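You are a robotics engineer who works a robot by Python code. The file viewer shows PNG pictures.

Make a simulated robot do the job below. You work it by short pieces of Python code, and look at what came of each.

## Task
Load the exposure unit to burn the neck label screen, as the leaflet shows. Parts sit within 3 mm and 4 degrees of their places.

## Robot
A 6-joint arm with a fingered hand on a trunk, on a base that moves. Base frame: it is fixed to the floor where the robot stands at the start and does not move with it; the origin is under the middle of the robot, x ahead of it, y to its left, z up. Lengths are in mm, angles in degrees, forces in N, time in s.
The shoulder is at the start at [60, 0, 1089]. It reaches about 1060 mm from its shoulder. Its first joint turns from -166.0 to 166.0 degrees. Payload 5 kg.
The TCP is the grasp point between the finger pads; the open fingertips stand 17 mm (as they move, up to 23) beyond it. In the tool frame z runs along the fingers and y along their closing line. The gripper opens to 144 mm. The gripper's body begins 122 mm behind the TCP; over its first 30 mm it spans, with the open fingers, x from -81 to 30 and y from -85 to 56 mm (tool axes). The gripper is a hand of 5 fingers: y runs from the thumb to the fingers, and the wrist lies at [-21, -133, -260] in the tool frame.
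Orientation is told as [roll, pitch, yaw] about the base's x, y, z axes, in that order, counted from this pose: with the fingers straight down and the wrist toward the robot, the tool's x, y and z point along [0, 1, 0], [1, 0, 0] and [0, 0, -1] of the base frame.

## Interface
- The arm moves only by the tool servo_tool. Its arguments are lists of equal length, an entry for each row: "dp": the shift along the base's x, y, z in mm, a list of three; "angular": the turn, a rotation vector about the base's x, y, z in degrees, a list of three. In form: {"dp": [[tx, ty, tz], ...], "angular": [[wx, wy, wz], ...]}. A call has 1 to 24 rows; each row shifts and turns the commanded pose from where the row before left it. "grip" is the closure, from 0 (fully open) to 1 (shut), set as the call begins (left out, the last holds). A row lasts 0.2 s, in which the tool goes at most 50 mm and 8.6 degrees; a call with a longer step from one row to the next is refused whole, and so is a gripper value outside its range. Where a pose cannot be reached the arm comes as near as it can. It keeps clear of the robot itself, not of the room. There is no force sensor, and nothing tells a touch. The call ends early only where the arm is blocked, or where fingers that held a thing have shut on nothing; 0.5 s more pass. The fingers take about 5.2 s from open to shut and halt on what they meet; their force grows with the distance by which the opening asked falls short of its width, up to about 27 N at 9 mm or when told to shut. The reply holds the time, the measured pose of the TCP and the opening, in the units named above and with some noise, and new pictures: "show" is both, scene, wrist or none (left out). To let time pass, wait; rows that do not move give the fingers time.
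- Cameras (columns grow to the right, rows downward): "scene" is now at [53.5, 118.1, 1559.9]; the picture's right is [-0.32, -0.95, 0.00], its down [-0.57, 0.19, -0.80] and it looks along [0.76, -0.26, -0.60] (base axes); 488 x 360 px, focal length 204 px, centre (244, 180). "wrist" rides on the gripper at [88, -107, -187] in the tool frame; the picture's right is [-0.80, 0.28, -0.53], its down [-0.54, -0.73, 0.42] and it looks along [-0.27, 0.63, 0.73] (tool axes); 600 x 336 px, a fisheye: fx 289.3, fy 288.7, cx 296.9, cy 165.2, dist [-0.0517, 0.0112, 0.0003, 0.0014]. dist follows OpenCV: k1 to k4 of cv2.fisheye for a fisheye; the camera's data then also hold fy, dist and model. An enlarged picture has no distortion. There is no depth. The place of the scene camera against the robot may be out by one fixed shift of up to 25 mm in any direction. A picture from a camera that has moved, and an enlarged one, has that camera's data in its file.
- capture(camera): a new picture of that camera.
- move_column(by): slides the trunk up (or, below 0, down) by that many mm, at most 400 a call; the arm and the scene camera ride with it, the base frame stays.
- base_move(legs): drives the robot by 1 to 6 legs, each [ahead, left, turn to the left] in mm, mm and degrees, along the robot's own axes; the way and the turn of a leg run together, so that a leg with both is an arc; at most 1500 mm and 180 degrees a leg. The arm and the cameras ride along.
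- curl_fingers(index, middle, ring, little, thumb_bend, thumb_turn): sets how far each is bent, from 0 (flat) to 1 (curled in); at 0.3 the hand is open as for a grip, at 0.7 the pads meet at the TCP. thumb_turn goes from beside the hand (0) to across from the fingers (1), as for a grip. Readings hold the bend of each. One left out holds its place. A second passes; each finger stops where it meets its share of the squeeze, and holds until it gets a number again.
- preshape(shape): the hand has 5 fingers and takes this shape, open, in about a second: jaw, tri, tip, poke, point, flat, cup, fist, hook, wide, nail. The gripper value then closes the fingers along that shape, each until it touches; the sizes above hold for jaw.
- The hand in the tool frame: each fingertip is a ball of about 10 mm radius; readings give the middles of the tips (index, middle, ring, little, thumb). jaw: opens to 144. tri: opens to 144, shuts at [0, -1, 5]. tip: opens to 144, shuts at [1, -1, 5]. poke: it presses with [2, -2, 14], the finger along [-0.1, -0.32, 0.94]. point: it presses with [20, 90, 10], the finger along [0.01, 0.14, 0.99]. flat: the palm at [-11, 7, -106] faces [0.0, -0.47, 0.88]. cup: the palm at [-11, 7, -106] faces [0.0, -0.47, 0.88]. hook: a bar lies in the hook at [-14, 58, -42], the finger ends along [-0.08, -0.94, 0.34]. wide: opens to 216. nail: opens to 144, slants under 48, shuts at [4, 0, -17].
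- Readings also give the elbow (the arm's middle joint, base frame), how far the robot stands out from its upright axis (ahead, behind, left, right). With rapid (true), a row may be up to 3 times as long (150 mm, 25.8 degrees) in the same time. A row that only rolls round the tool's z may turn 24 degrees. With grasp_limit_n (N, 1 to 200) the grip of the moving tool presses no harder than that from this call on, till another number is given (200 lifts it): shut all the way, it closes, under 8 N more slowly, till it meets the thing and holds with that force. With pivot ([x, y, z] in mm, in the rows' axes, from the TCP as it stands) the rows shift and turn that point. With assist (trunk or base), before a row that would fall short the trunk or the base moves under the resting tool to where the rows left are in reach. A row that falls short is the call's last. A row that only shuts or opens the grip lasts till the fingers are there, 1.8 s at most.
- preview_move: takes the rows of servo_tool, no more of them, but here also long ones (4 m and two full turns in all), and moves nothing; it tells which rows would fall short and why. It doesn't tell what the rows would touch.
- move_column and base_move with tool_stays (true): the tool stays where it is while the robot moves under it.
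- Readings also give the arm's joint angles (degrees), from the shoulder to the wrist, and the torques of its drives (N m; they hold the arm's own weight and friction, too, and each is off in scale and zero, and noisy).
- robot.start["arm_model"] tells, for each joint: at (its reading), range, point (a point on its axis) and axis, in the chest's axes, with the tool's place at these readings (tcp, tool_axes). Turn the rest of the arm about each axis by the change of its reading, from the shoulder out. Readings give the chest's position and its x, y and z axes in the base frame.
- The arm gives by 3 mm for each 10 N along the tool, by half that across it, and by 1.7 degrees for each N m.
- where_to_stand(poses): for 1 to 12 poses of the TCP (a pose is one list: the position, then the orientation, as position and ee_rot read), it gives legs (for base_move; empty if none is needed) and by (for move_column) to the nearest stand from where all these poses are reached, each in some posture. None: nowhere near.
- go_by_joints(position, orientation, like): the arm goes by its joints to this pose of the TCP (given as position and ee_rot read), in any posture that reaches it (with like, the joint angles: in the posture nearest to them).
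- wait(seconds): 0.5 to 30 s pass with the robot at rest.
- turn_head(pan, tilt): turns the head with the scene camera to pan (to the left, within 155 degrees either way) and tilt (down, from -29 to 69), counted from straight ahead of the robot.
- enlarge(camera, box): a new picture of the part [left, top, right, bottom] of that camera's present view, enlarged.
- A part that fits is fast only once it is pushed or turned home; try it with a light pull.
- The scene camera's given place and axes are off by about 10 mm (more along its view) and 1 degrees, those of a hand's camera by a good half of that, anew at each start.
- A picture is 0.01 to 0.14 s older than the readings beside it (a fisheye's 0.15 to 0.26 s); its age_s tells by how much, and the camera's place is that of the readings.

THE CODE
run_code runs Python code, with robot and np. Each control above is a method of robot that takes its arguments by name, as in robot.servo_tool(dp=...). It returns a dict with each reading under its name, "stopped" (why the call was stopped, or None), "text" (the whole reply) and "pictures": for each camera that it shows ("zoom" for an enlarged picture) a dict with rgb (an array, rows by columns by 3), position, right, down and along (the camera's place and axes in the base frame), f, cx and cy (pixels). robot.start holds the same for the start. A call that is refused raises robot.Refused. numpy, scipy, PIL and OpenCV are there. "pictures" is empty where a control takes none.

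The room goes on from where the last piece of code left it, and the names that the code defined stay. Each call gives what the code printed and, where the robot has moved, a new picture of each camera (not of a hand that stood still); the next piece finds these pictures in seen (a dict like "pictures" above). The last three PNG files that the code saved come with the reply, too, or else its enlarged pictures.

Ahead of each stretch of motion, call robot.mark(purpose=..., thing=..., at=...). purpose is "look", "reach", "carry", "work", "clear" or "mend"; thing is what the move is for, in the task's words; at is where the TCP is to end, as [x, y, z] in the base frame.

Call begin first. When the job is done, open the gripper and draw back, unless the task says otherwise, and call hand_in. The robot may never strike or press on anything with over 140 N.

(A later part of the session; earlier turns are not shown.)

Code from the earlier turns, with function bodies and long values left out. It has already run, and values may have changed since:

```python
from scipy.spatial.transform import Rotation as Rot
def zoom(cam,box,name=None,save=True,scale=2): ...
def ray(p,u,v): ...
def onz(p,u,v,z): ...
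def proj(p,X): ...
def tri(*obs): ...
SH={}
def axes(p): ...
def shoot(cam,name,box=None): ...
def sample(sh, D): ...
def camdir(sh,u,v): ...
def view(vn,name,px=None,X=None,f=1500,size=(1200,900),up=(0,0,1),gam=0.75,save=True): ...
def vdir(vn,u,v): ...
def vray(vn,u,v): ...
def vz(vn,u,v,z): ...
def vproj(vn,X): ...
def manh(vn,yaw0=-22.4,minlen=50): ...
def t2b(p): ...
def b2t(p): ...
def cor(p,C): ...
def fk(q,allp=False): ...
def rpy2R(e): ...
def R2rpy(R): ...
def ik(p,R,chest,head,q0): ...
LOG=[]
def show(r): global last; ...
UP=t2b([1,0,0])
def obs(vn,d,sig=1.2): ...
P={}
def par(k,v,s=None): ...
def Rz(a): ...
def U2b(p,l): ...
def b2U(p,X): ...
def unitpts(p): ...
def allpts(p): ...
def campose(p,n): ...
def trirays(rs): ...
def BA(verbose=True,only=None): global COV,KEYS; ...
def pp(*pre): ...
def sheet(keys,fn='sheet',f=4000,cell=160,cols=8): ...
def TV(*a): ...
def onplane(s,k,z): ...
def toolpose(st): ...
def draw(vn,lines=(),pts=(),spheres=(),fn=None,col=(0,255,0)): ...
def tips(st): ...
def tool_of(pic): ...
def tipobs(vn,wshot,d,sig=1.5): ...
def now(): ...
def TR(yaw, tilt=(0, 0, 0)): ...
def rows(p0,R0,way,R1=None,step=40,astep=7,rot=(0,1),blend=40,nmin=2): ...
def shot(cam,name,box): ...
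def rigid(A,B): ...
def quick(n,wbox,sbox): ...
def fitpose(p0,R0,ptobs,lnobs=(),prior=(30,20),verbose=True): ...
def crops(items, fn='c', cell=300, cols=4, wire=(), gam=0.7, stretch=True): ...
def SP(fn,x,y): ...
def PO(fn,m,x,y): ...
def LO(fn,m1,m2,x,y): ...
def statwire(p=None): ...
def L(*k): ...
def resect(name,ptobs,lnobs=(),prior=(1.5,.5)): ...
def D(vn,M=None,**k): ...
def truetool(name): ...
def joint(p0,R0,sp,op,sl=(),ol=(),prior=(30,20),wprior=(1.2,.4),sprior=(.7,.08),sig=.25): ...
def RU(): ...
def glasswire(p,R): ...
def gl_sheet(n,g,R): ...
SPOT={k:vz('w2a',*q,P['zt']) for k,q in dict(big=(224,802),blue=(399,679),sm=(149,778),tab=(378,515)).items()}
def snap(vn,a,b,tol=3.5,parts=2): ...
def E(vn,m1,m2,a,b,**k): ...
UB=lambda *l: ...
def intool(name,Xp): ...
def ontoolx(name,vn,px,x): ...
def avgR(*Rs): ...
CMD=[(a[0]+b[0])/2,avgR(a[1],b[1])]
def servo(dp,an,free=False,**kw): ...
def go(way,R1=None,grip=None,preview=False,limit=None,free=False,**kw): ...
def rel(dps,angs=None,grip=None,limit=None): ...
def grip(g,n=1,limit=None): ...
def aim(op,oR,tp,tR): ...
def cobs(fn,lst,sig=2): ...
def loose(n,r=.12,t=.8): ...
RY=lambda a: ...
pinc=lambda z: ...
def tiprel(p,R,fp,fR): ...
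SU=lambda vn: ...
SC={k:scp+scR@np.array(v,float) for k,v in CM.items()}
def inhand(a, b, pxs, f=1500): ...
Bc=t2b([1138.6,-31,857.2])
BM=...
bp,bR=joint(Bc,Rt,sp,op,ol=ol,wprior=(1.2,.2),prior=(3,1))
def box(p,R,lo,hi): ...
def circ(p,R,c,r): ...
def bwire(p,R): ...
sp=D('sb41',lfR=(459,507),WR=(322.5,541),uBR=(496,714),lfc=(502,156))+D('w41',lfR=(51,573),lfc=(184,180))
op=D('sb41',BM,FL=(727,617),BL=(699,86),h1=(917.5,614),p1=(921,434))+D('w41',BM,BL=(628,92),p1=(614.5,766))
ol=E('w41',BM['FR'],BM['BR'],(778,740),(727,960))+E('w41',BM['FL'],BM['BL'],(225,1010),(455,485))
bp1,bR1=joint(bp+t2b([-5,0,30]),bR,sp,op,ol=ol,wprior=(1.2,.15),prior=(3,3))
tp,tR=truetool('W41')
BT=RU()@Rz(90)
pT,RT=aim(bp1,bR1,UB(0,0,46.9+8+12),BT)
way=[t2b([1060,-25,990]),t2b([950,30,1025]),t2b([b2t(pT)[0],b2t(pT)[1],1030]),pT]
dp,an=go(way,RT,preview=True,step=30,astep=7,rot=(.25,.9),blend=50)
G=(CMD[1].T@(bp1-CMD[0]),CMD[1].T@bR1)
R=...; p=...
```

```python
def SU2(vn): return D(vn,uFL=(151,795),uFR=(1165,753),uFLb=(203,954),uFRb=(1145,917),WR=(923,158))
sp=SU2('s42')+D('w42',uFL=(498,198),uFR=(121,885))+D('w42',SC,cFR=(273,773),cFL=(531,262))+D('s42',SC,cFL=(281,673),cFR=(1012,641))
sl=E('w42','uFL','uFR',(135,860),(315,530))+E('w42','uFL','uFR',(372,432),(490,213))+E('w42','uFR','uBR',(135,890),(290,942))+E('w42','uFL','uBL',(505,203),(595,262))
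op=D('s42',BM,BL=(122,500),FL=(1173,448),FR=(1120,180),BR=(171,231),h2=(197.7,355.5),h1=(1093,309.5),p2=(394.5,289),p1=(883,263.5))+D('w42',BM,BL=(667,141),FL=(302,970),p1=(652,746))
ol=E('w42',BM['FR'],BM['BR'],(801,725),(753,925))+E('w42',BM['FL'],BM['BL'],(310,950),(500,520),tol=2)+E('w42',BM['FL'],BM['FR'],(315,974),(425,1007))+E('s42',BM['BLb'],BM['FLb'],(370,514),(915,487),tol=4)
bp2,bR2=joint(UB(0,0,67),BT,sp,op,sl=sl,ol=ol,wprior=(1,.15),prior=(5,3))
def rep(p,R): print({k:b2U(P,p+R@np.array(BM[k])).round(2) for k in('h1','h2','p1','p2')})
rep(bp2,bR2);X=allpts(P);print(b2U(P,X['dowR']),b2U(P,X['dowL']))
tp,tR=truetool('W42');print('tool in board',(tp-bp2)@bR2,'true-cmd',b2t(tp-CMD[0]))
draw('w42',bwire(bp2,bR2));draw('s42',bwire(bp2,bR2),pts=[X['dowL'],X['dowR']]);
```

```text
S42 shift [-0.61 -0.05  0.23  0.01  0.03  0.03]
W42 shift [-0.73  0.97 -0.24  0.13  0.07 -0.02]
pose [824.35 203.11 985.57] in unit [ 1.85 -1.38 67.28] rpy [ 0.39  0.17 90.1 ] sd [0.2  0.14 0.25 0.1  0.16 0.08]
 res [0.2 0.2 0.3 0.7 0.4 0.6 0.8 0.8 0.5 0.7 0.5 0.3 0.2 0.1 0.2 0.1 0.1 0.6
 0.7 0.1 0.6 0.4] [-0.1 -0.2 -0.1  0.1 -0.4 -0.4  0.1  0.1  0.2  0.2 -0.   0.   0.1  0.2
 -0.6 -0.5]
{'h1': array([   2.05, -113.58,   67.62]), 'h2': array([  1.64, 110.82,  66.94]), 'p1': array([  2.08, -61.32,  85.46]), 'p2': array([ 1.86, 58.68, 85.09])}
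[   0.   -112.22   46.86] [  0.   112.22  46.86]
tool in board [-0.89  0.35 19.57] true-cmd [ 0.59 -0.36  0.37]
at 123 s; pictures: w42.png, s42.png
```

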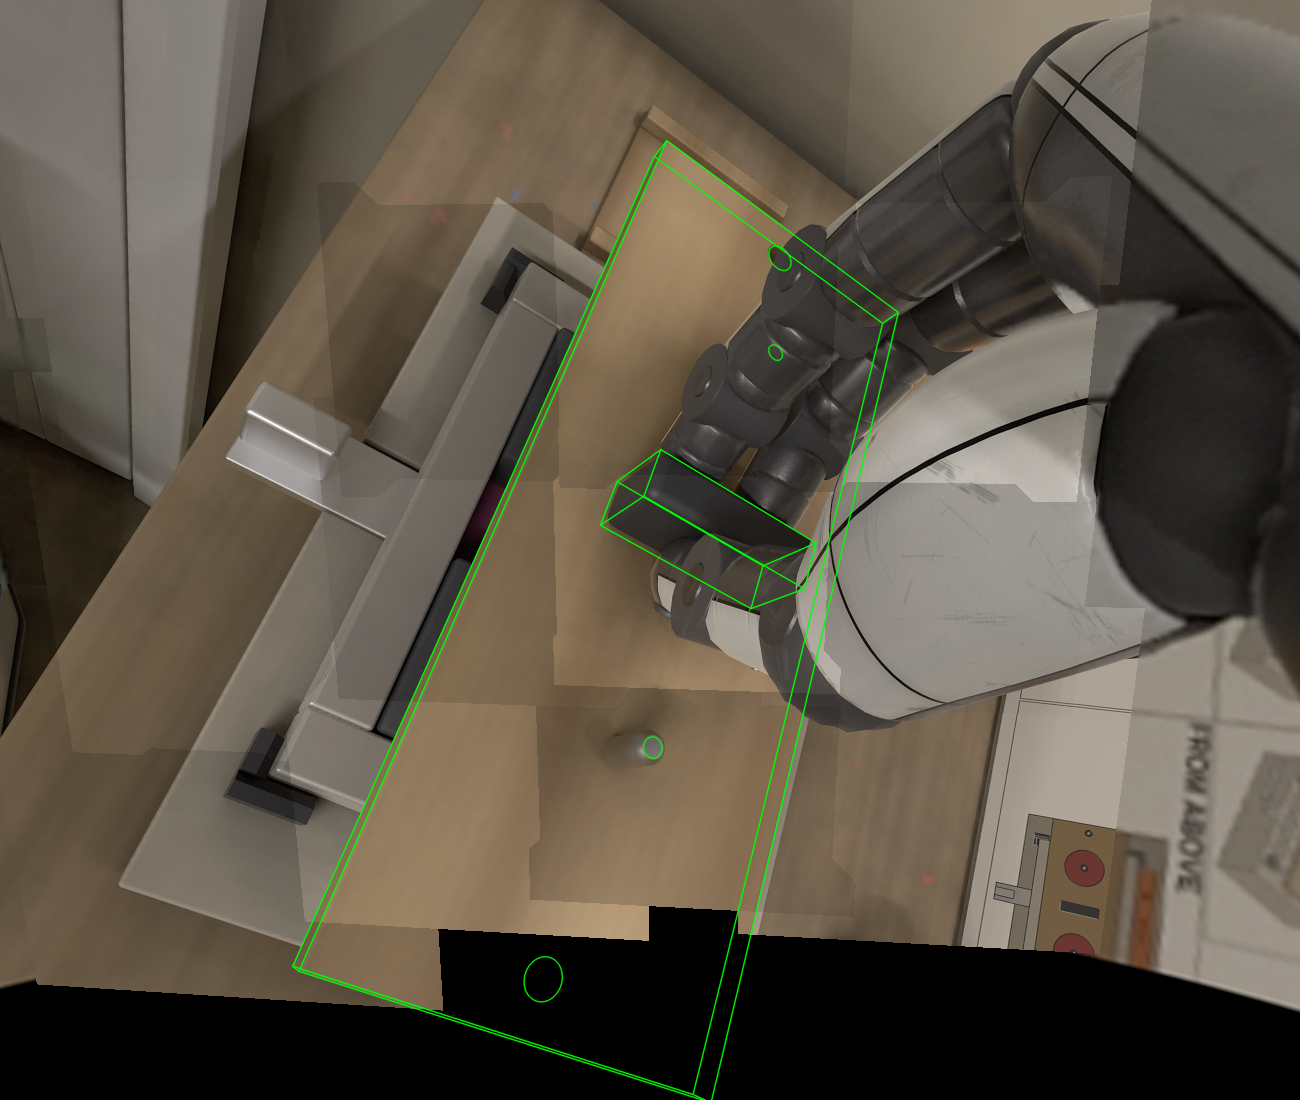

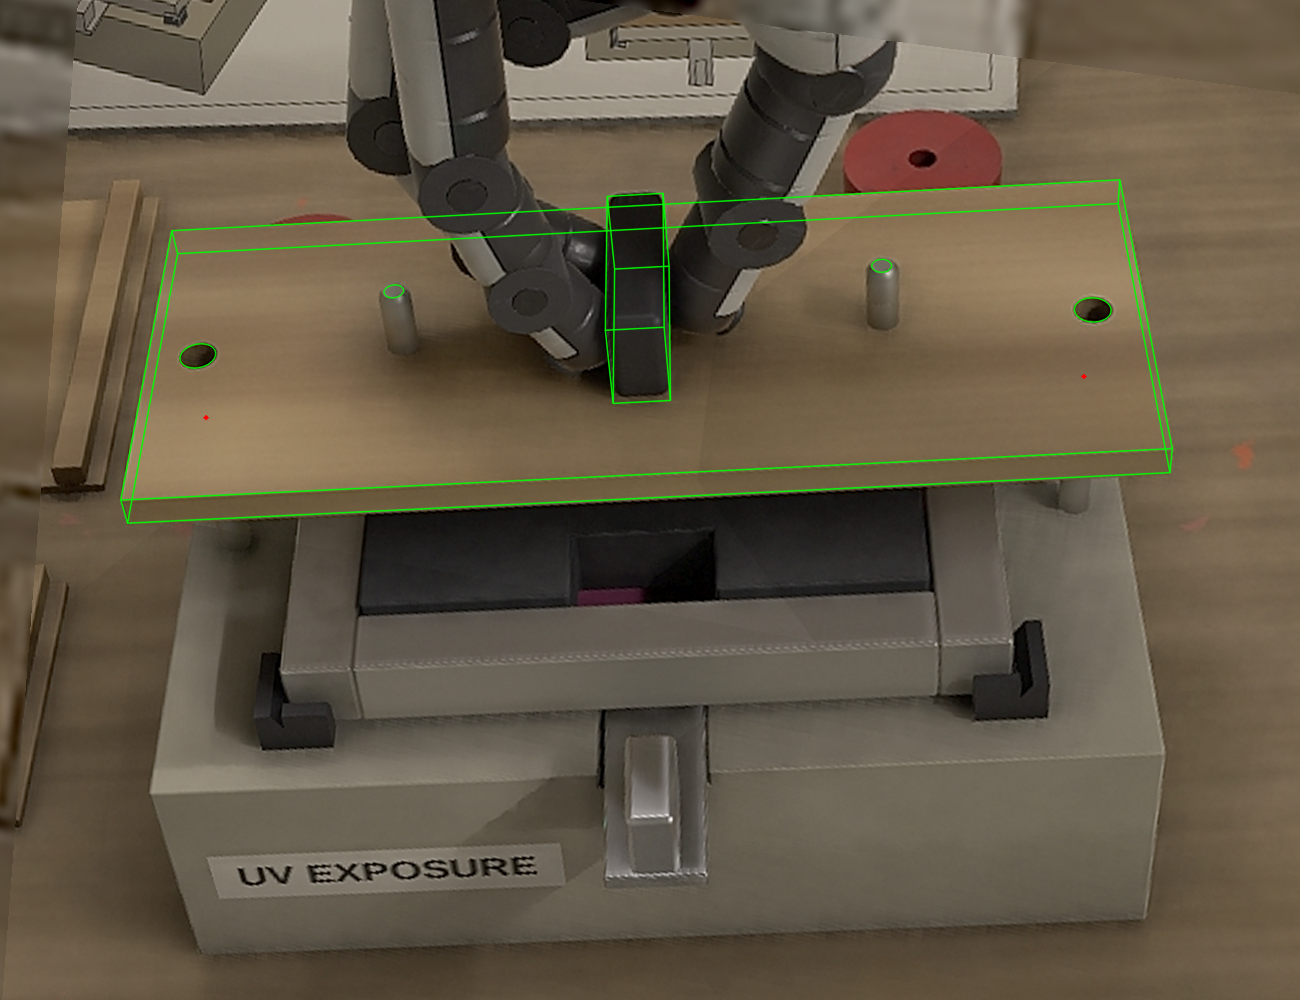

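```python
pT,RT=aim(bp2,bR2,UB(0,0,57),BT)
go([pT],RT,step=5)
quick('43',[110,60,400,336],[135,185,250,280])
view('w43','W43',X=UB(0,0,40),f=900,size=(1300,1100),up=None)
view('s43','S43',X=UB(0,0,10),f=2700,size=(1300,1000),up=UP);
```

```text
stop None t 123.5 pos [840.0, -108.7, 994.8] tab [821.7 205.3 994.8] rot [-0.2, -2.3, 67.4] w 9.1 tri
  q [0.9, 10.3, 0.0, 93.4, 11.9, 94.4, -126.7] tq [0.66, -23.29, 0.48, -15.12, 2.73, 1.4, -0.01] chest [274.6, -37.9, 968.3] base [272.9, -32.2, -21.1]
  tips [[13.3, 14.8, 5.6], [-12.3, 15.2, 4.8], [-35.0, -6.3, -93.0], [-52.3, -7.7, -100.7], [0.0, -15.8, 4.3]] bend [0.68, 0.68, 1.0, 1.0, 0.68, 1.0]
  cmd [821.57 203.96 994.5 ] read-cmd [0.18 1.34 0.3 ] cam-cmd [ 1.18 -0.21  0.65] rot [ 0.12 -0.48 -0.04]
at 124 s; pictures: scene, wrist, w43.png, s43.png
```

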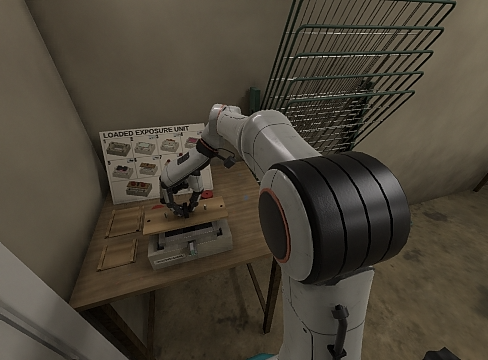

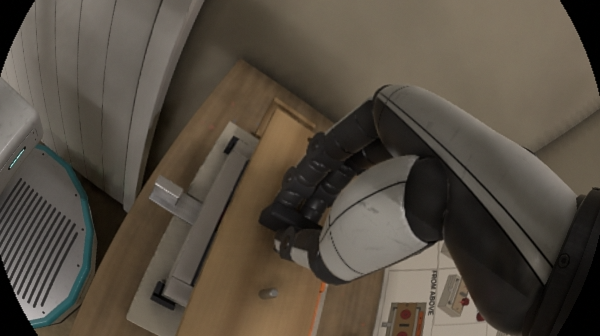

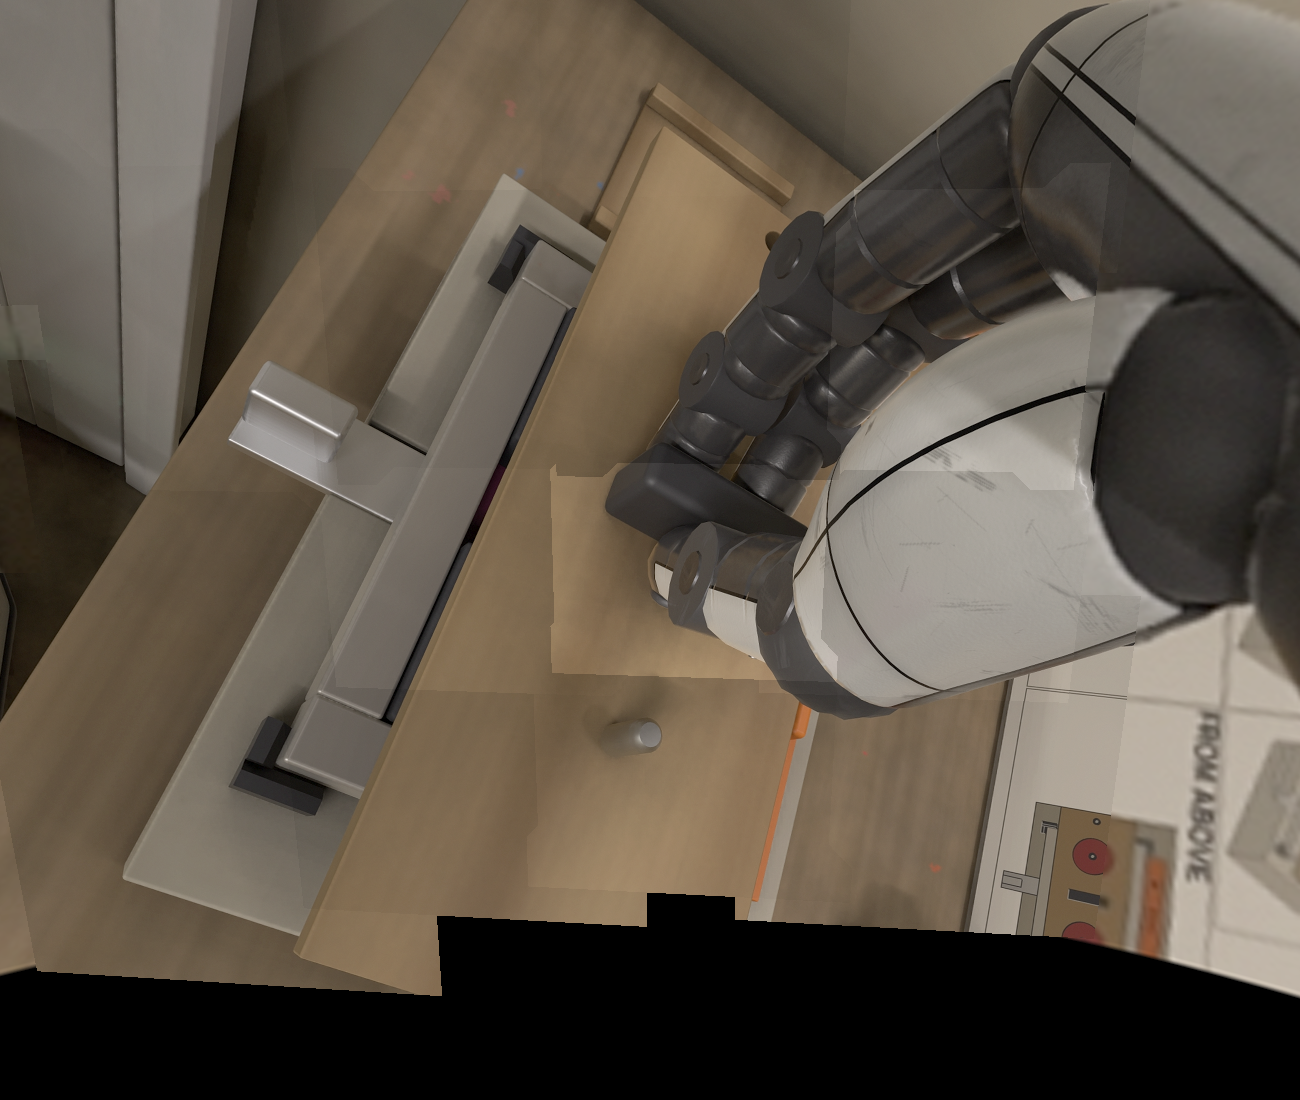

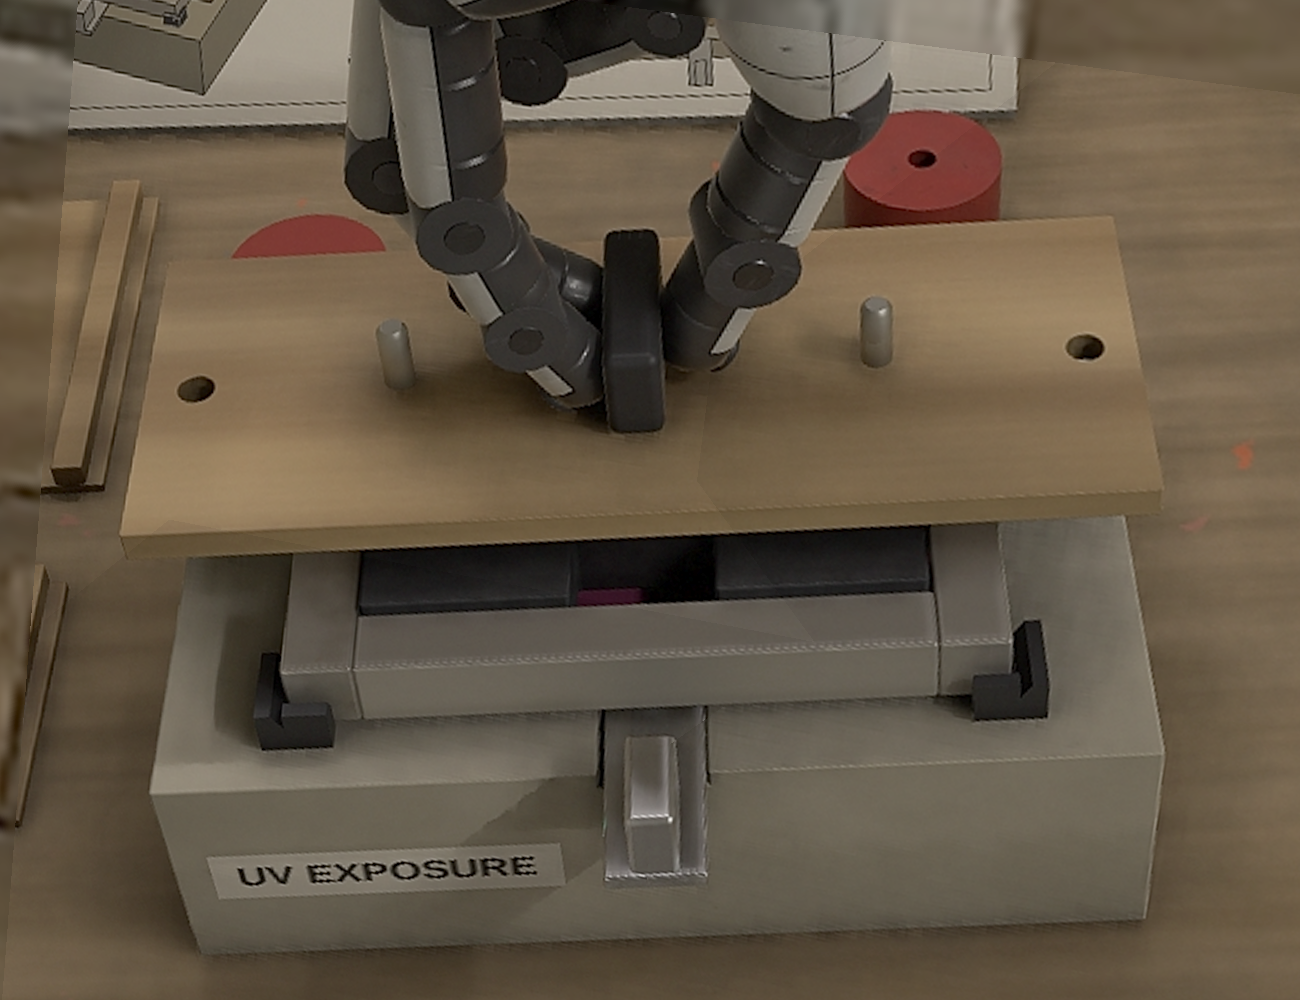

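```python
sp=SU2('s43')+D('w43',uFL=(504,174),uFR=(125,878))+D('w43',SC,cFR=(280,762),cFL=(540,239))+D('s43',SC,cFL=(281,673),cFR=(1012,641))
sl=E('w43','uFL','uFR',(135,858),(320,510))+E('w43','uFL','uFR',(378,410),(497,188))+E('w43','uFR','uBR',(135,882),(290,933))+E('w43','uFL','uBL',(511,179),(600,238))
op=D('s43',BM,BL=(121,536),FL=(1164,489),FR=(1113,216),BR=(169,263),h2=(196,389),h1=(1085,348),p2=(392,325),p1=(876.5,302))+D('w43',BM,BL=(664,127),FL=(301,957),p1=(650,734))
ol=E('w43',BM['FR'],BM['BR'],(791,745),(752,895),tol=2)+E('w43',BM['FL'],BM['BL'],(308,940),(498,508),tol=2)+E('w43',BM['FL'],BM['FR'],(313,961),(425,994))+E('s43',BM['BLb'],BM['FLb'],(370,550),(915,526),tol=4)
bp3,bR3=joint(UB(0,0,57),BT,sp,op,sl=sl,ol=ol,wprior=(1,.15),prior=(5,3))
rep(bp3,bR3)
```

```text
S43 shift [-0.18 -0.76  0.27  0.06  0.04  0.03]
W43 shift [-0.37 -1.38  0.78  0.16  0.07  0.08]
pose [822.54 204.38 975.52] in unit [ 0.04 -0.1  57.23] rpy [-0.27 -0.4  90.36] sd [0.2  0.13 0.25 0.11 0.18 0.09]
 res [0.3 0.2 0.6 0.8 0.5 0.5 1.2 0.7 0.7 0.3 0.3 0.3 0.1 0.5 0.5 0.3 0.2 0.6
 0.5 0.5 0.3 0.3] [-0.1 -0.6  0.   0.   0.3  0.4 -0.2 -0.2 -0.2 -0.2  0.1  0.  -0.3 -0.3
 -0.6 -0.6]
{'h1': array([   0.74, -112.3 ,   56.45]), 'h2': array([ -0.66, 112.09,  58.  ]), 'p1': array([  0.33, -60.23,  74.81]), 'p2': array([-0.41, 59.77, 75.64])}
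at 124 s; pictures: none, as the robot has not moved
```

```python
pT,RT=aim(bp3,bR3,UB(0,0,48),avgR(BT,avgR(BT,bR3)))
go([pT],RT,step=2.5,rot=(0,.3))
quick('44',[110,60,400,336],[135,185,250,280])
view('s44','S44',X=UB(0,0,10),f=2700,size=(1300,1000),up=UP);
```

```text
stop None t 125.0 pos [838.6, -110.9, 984.3] tab [821.2 202.7 984.3] rot [0.0, -1.8, 67.0] w 9.1 tri
  q [0.7, 10.5, 0.0, 94.3, 12.2, 92.9, -126.1] tq [0.37, -23.37, 0.45, -14.95, 2.49, 1.41, 0.13] chest [274.7, -37.9, 968.3] base [273.0, -32.2, -21.1]
  tips [[12.5, 14.4, 6.3], [-12.3, 15.2, 4.8], [-35.0, -6.3, -93.0], [-52.3, -7.7, -100.7], [0.0, -15.8, 4.3]] bend [0.68, 0.68, 1.0, 1.0, 0.68, 1.0]
  cmd [821.59 204.16 985.28] read-cmd [-0.34 -1.43 -0.98] cam-cmd [-0.79 -0.98 -0.2 ] rot [-0.1  -0.48 -0.13]
at 125 s; pictures: scene, wrist, s44.png
```

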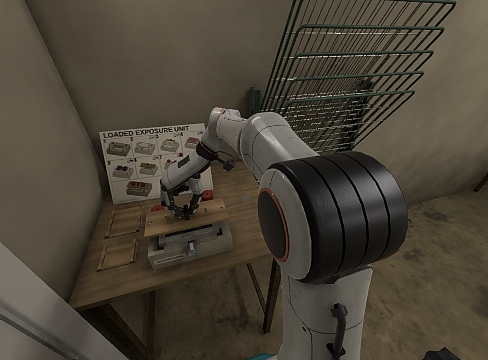

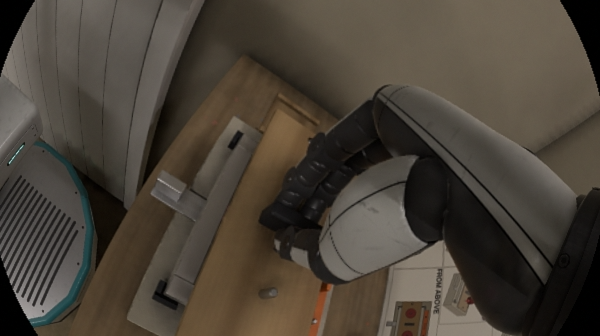

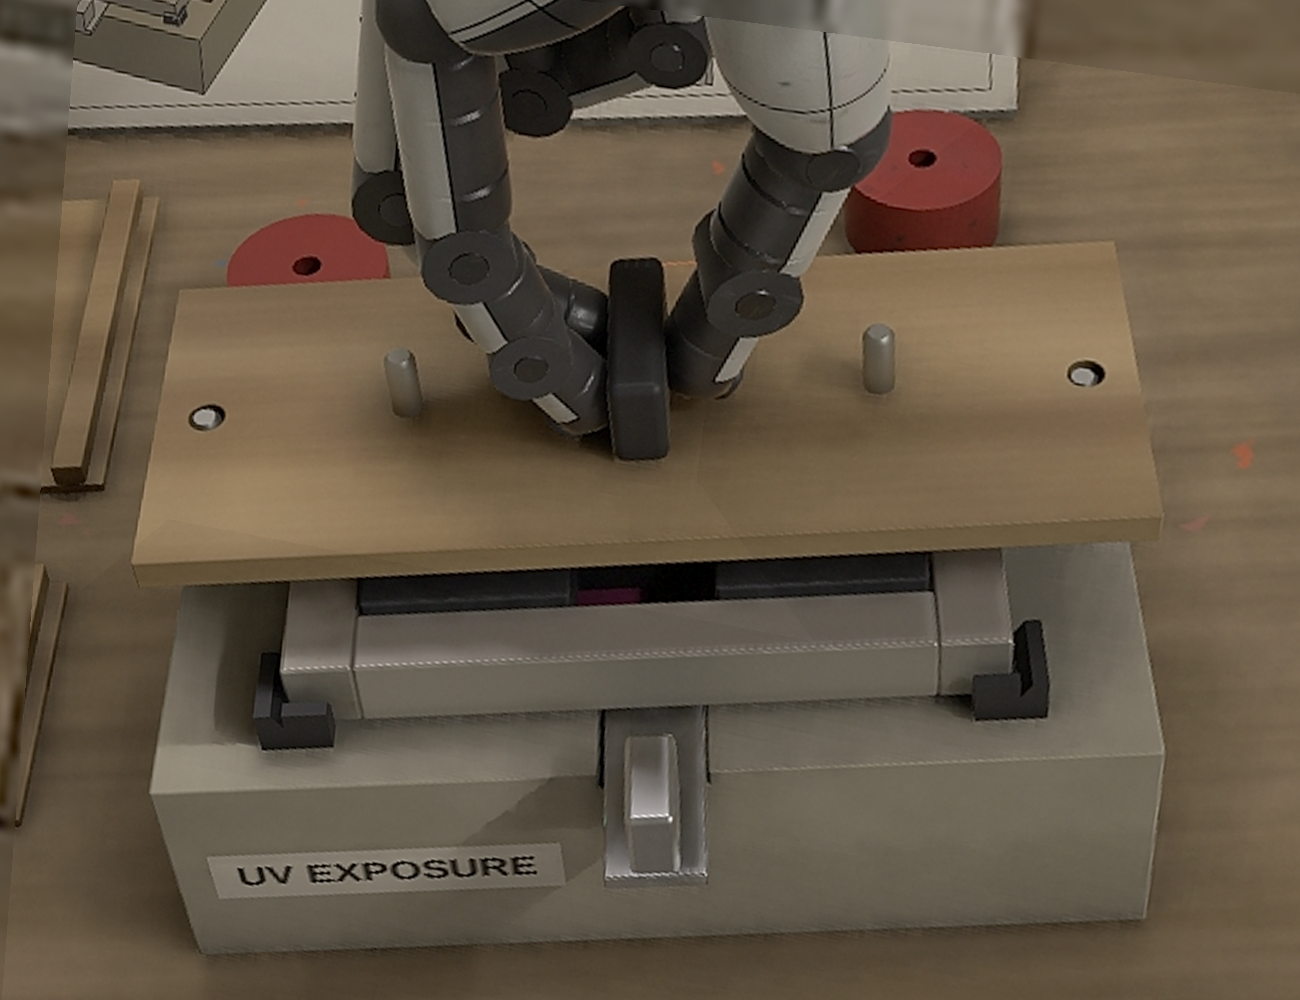

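```python
go([CMD[0]+t2b([0,0.2,-16.5])],step=4)
quick('45',[110,60,400,336],[135,185,250,280])
view('w45','W45',X=UB(0,0,20),f=900,size=(1300,1100),up=None)
view('s45','S45',X=UB(0,0,10),f=2700,size=(1300,1000),up=UP);
```

```text
stop None t 126.9 pos [839.5, -108.8, 970.4] tab [821.3 205.  970.4] rot [0.1, -2.0, 67.1] w 9.5 tri
  q [0.7, 11.1, 0.0, 95.7, 13.4, 91.0, -126.7] tq [0.58, -19.29, 0.51, -13.11, 1.62, 0.7, -0.05] chest [274.3, -38.0, 968.4] base [272.9, -32.2, -21.1]
  tips [[12.5, 14.4, 6.3], [-12.3, 15.2, 4.8], [-35.0, -6.3, -93.0], [-52.3, -7.7, -100.7], [0.0, -15.8, 4.3]] bend [0.68, 0.68, 1.0, 1.0, 0.67, 1.0]
  cmd [821.59 204.36 968.78] read-cmd [-0.27  0.65  1.62] cam-cmd [0.03 0.03 2.95] rot [ 0.06 -0.4  -0.13]
at 127 s; pictures: scene, wrist, w45.png, s45.png
```

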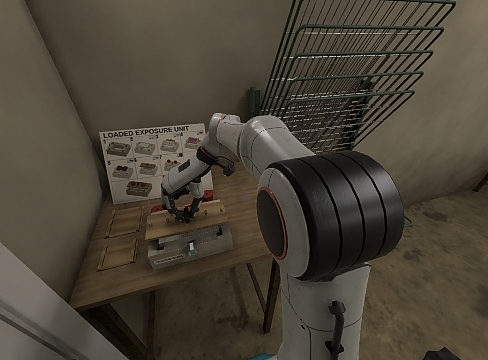

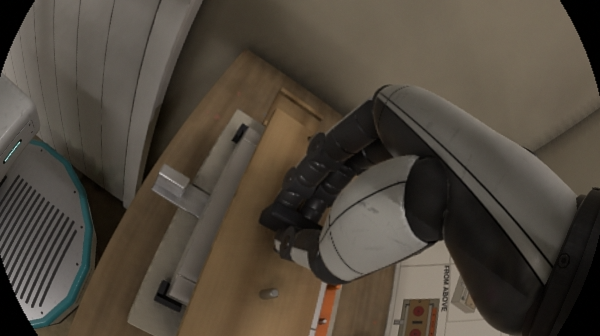

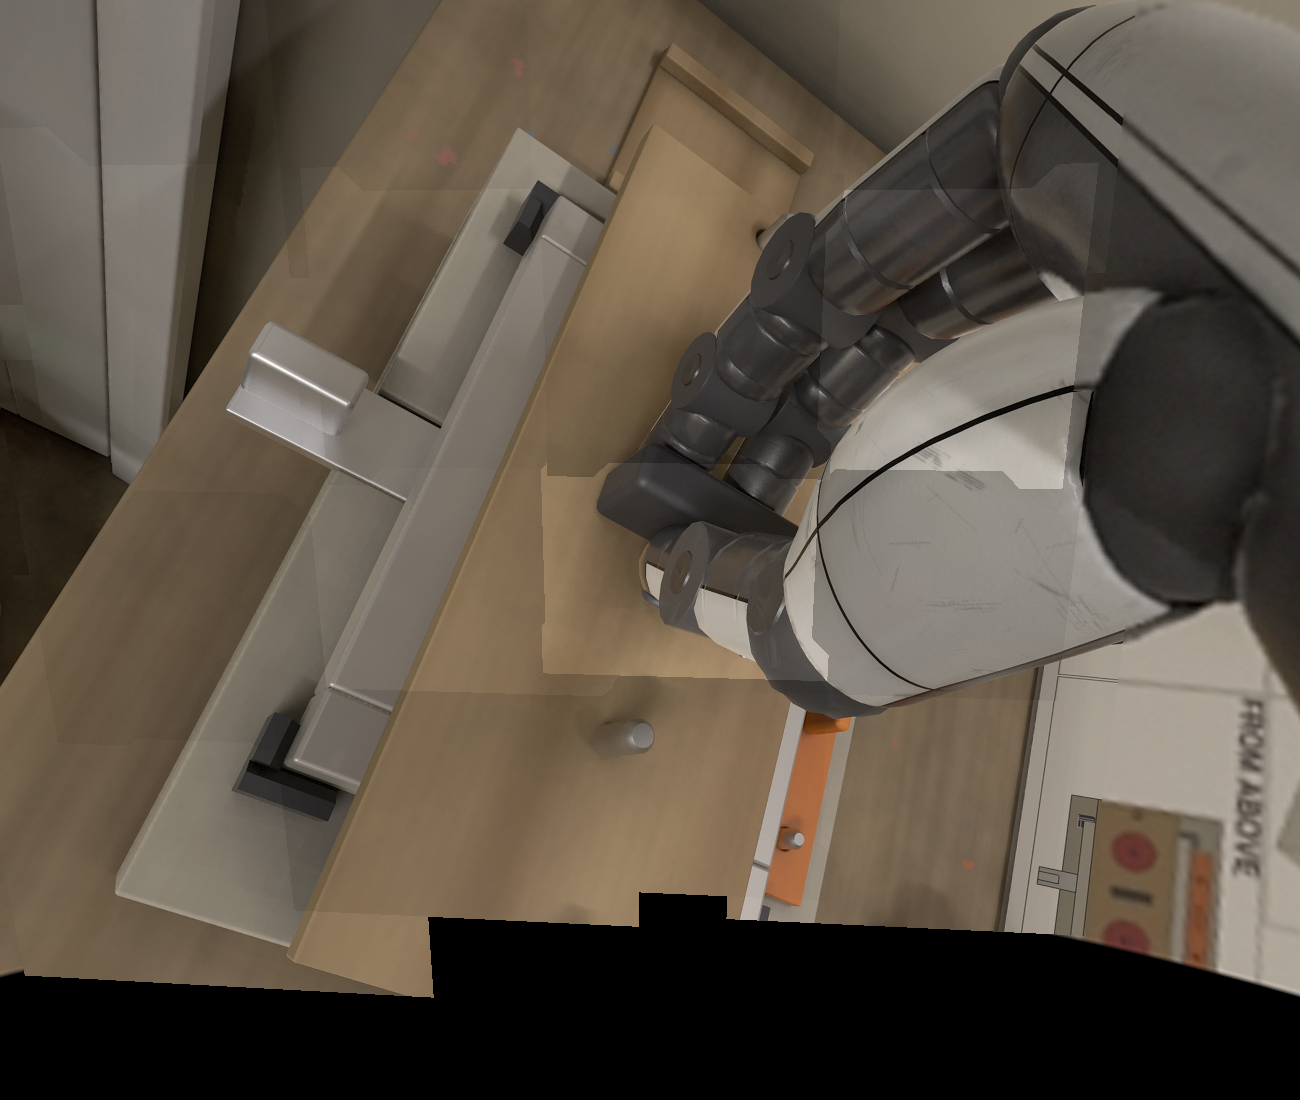

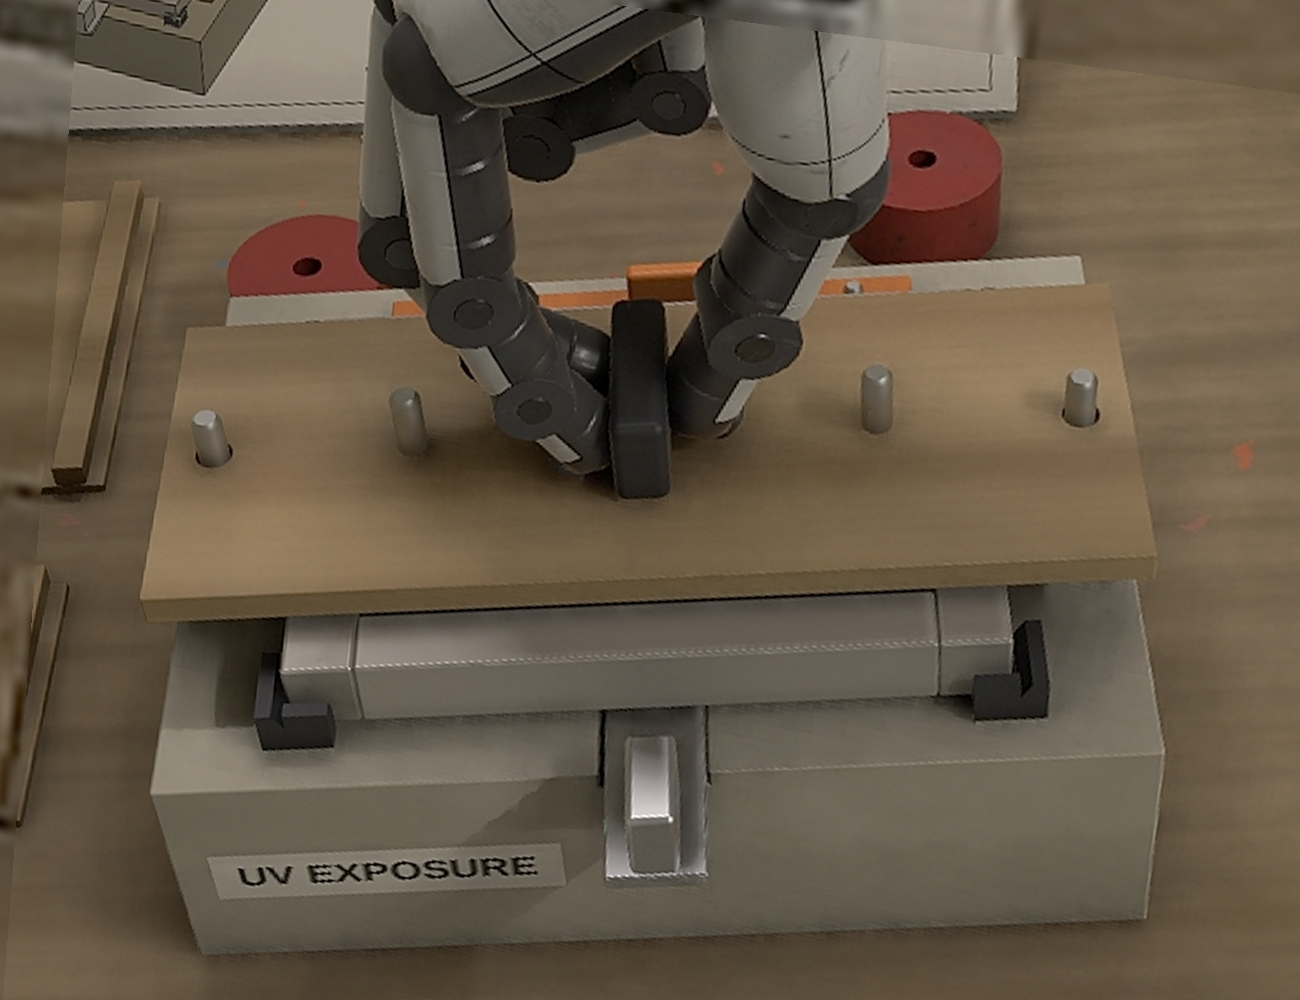

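```python
sp=SU2('s45')+D('s45',dowL=(205.5,416),dowR=(1082,375),uBL=(230,297),uBR=(1080,256),WL=(307,266))+D('w45',uFL=(520,127),uFR=(117,893))+D('w45',SC,cFR=(286,765),cFL=(560,194))+D('s45',SC,cFL=(281,673),cFR=(1012,641))
sl=E('w45','uFR','uBR',(130,897),(280,943))+E('w45','uFL','uBL',(527,132),(608,189))
op=D('s45',BM,BL=(142,599),FL=(1158,556),FR=(1108,284),BR=(188,328),p2=(405,393),p1=(877,370))+D('w45',BM,BL=(654,126),FL=(294,961),p1=(642,735))
ol=E('w45',BM['FR'],BM['BR'],(789,715),(742,910),tol=2)+E('w45',BM['FL'],BM['FR'],(305,964),(410,996))+E('s45',BM['BLb'],BM['FLb'],(370,612),(915,588),tol=3)
bp4,bR4=joint(UB(0,0,33),BT,sp,op,sl=sl,ol=ol,wprior=(1,.15),prior=(5,3))
rep(bp4,bR4)
tp,tR=truetool('W45');print('tool in board',(tp-bp4)@bR4,'true-cmd',b2t(tp-CMD[0]))
X=allpts(P)
for vn,px,n in [('w39',None,'')]: pass
view('wr39','W39b',X=X['WR'],f=2000,size=(800,800),up=None)
print([ (n,np.linalg.norm(SH[n]['o']-X['WL']).round()) for n in SH if n[0]=='W'])
crops([(n,X['WL'],1100,'') for n in ['W1','W11','W13','W14','W16','W26','W29','W33','W37','W42','W5','W39b']],cell=330,cols=4)
```

```text
S45 shift [-0.48 -0.24 -0.19  0.02  0.01  0.02]
W45 shift [ 0.12 -0.74  0.41 -0.04  0.05 -0.01]
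pose [822.43 204.37 951.73] in unit [-0.07 -0.11 33.44] rpy [ 0.02 -0.07 90.  ] sd [0.24 0.12 0.27 0.12 0.16 0.09]
 res [0.3 0.  0.4 0.5 0.5 0.5 0.4 0.1 0.3 0.2 0.6 0.6 1.4 1.  0.5 0.3 0.1 0.4
 0.2 0.4 0.6 0.8 0.3 0.2 0.5] [-0.1 -0.1 -0.1 -0.2  0.1  0.  -0.1 -0.1 -0.4 -0.4]
{'h1': array([  -0.07, -112.31,   33.3 ]), 'h2': array([ -0.08, 112.09,  33.58]), 'p1': array([ -0.07, -60.14,  51.36]), 'p2': array([-0.07, 59.86, 51.51])}
tool in board [-0.83  0.84 20.26] true-cmd [ 0.01 -0.85  3.21]
[('W0', np.float64(802.0)), ('W1', np.float64(565.0)), ('W2', np.float64(431.0)), ('W3', np.float64(395.0)), ('W4', np.float64(405.0)), ('W5', np.float64(496.0)), ('W6', np.float64(497.0)), ('W7', np.float64(490.0)), ('W8', np.float64(490.0)), ('W9', np.float64(490.0)), ('W10', np.float64(488.0)), ('W11', np.float64(301.0)), ('W12', np.float64(279.0)), ('W13', np.float64(331.0)), ('W14', np.float64(323.0)), ('W15', np.float64(312.0)), ('W16', np.float64(313.0)), ('W17', np.float64(479.0)), ('W18', np.float64(459.0)), ('W19', np.float64(476.0)), ('W20', np.float64(454.0)), ('W21', np.float64(439.0)), ('W22', np.float64(431.0)), ('W23', np.float64(414.0)), ('W24', np.float64(415.0)), ('W25', np.float64(422.0)), ('W26', np.float64(386.0)), ('W27', np.float64(376.0)), ('W28', np.float64(374.0)), ('W29', np.float64(416.0)), ('W30', np.float64(376.0)), ('W31', np.float64(356.0)), ('W32', np.float64(364.0)), ('W33', np.float64(385.0)), ('W34', np.float64(381.0)), ('W35', np.float64(381.0)), ('W36', np.float64(370.0)), ('W37', np.float64(378.0)), ('W39', np.float64(348.0)), ('W39b', np.float64(349.0)), ('W40', np.float64(323.0)), ('W41', np.float64(339.0)), ('W42', np.float64(457.0)), ('W43', np.float64(452.0)), ('W44', np.float64(446.0)), ('W45', np.float64(436.0))]
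at 127 s; pictures: wr39.png, c.png
```

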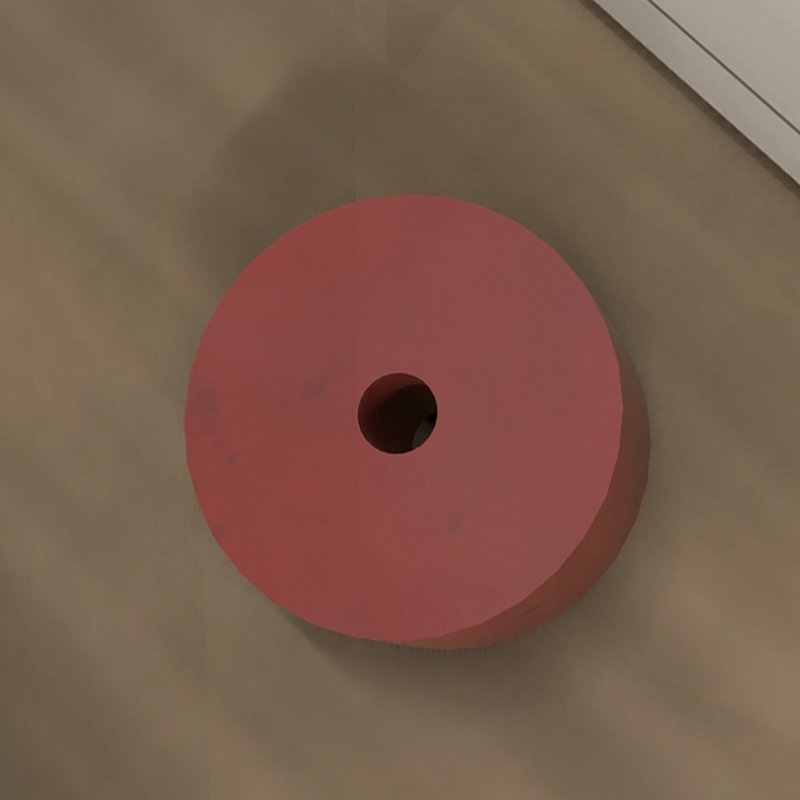

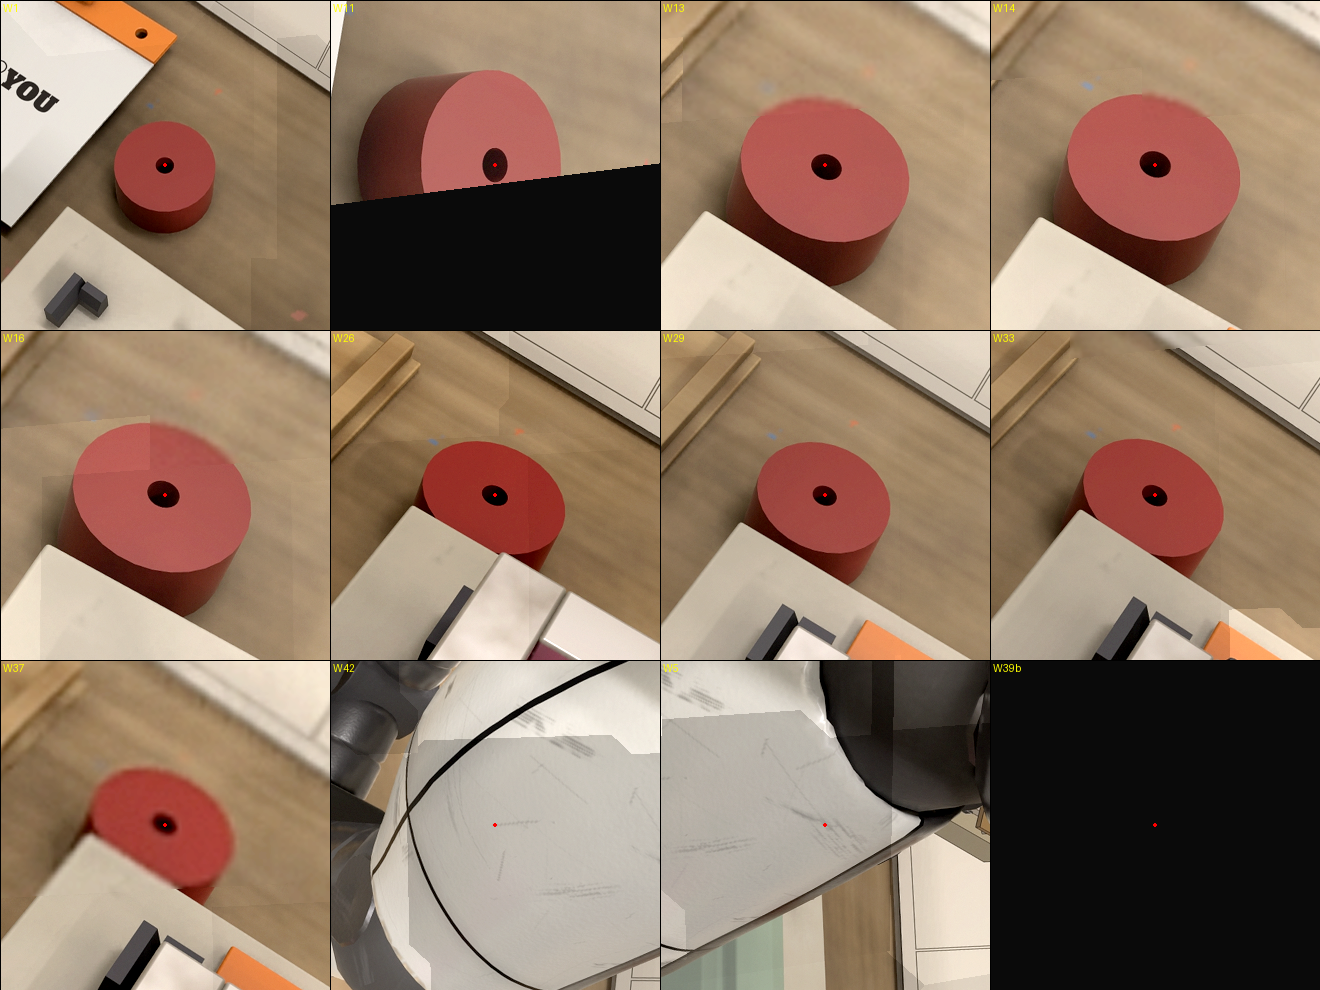

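```python
print({k:round(float(v),1) for k,v in P.items() if '.' not in k and np.ndim(v)==0})
robot.mark(purpose='clear',thing='board',at=(CMD[0]+[0,0,50]).tolist())
rel([[0,0,2.0]],grip=1-24/144)
print(LOG[-1]['width'])
if LOG[-1]['width']<18: grip(1-24/144)
WLp=X['WL'].copy();WRp=X['WR'].copy()
robot.mark(purpose='reach',thing='weight',at=(WLp+[0,0,-6.5]).tolist())
go([CMD[0]+[0,0,62],WLp+[0,0,140],WLp+[0,0,32]],TR(60),grip=1-66/144,step=28,blend=32,rot=(.15,.75))
quick('46',[110,60,400,336],[135,180,250,280])
view('w46','W46',X=WLp,f=1000,size=(1300,1100),up=None)
view('s46','S46',X=UB(0,0,10),f=2700,size=(1300,1000),up=UP);
```

```text
{'ux': 822.5, 'uy': 204.5, 'uz': 918.3, 'ua': 0.0, 'zt': 848.8, 'uf': -84.9, 'ub': 99.9, 'uw': 125.0, 'rl': 50.8, 'rw': 71.0, 'sw': 13.9, 'wl': 40.1, 'ww': 60.3, 'rd': 5.0, 'dw': 112.2, 'dh': 46.9, 'px': 79.0, 'pl': 40.3, 'pr': -57.8, 'ph': 11.9}
stop None t 127.5 pos [839.3, -108.6, 970.6] tab [821.1 205.1 970.6] rot [-0.1, -1.9, 66.8] w 12.2 tri
  q [0.6, 10.9, 0.0, 95.7, 13.3, 90.9, -126.5] tq [-0.17, -21.41, 0.85, -12.92, 1.8, 1.02, 0.01] chest [274.4, -37.9, 968.3] base [272.9, -32.2, -21.1]
  tips [[11.9, 16.1, 6.8], [-11.7, 16.9, 4.4], [-35.0, -6.3, -93.0], [-52.3, -7.7, -100.7], [0.2, -17.2, 3.8]] bend [0.66, 0.67, 1.0, 1.0, 0.67, 1.0]
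  cmd [821.59 204.36 970.78] read-cmd [-0.53  0.76 -0.18] cam-cmd [ 1.01 -0.44  1.93] rot [-0.05 -0.56 -0.29]
12.2
stop None t 128.4 pos [838.8, -108.0, 971.2] tab [820.4 205.5 971.2] rot [0.2, -1.7, 66.9] w 26.9 tri
  q [0.5, 10.9, 0.0, 95.8, 13.2, 90.9, -126.3] tq [0.64, -20.68, 0.64, -13.09, 1.47, 0.83, -0.07] chest [274.5, -37.8, 968.3] base [273.0, -32.2, -21.1]
  tips [[11.7, 21.5, 6.7], [-12.8, 21.9, 5.1], [-35.2, -10.0, -80.9], [-50.9, -12.5, -89.3], [-0.4, -24.9, 4.1]] bend [0.63, 0.63, 0.96, 0.97, 0.62, 1.0]
  cmd [821.59 204.36 970.78] read-cmd [-1.21  1.14  0.42] cam-cmd [-0.1  -0.37  0.7 ] rot [-0.17 -0.36 -0.28]
stop None t 132.0 pos [1032.8, -61.8, 907.5] tab [984.1 319.3 907.5] rot [-0.2, 0.2, 38.6] w 65.9 tri
  q [-11.6, 30.8, 0.0, 76.2, 18.4, 60.3, -81.2] tq [0.07, -31.33, 0.5, -15.46, 1.81, -0.32, 0.03] chest [275.2, -37.8, 968.3] base [272.9, -32.2, -21.1]
  tips [[12.9, 42.0, 6.0], [-12.6, 42.4, 5.7], [-35.2, -10.7, -79.3], [-52.8, -12.2, -87.6], [-0.5, -44.9, 4.1]] bend [0.52, 0.52, 0.95, 0.96, 0.51, 1.0]
  cmd [983.39 318.67 908.84] read-cmd [ 0.75  0.64 -1.34] cam-cmd [ 1.43  0.03 -2.  ] rot [-0.21 -0.07  0.03]
at 132 s; pictures: scene, wrist, w46.png, s46.png
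```

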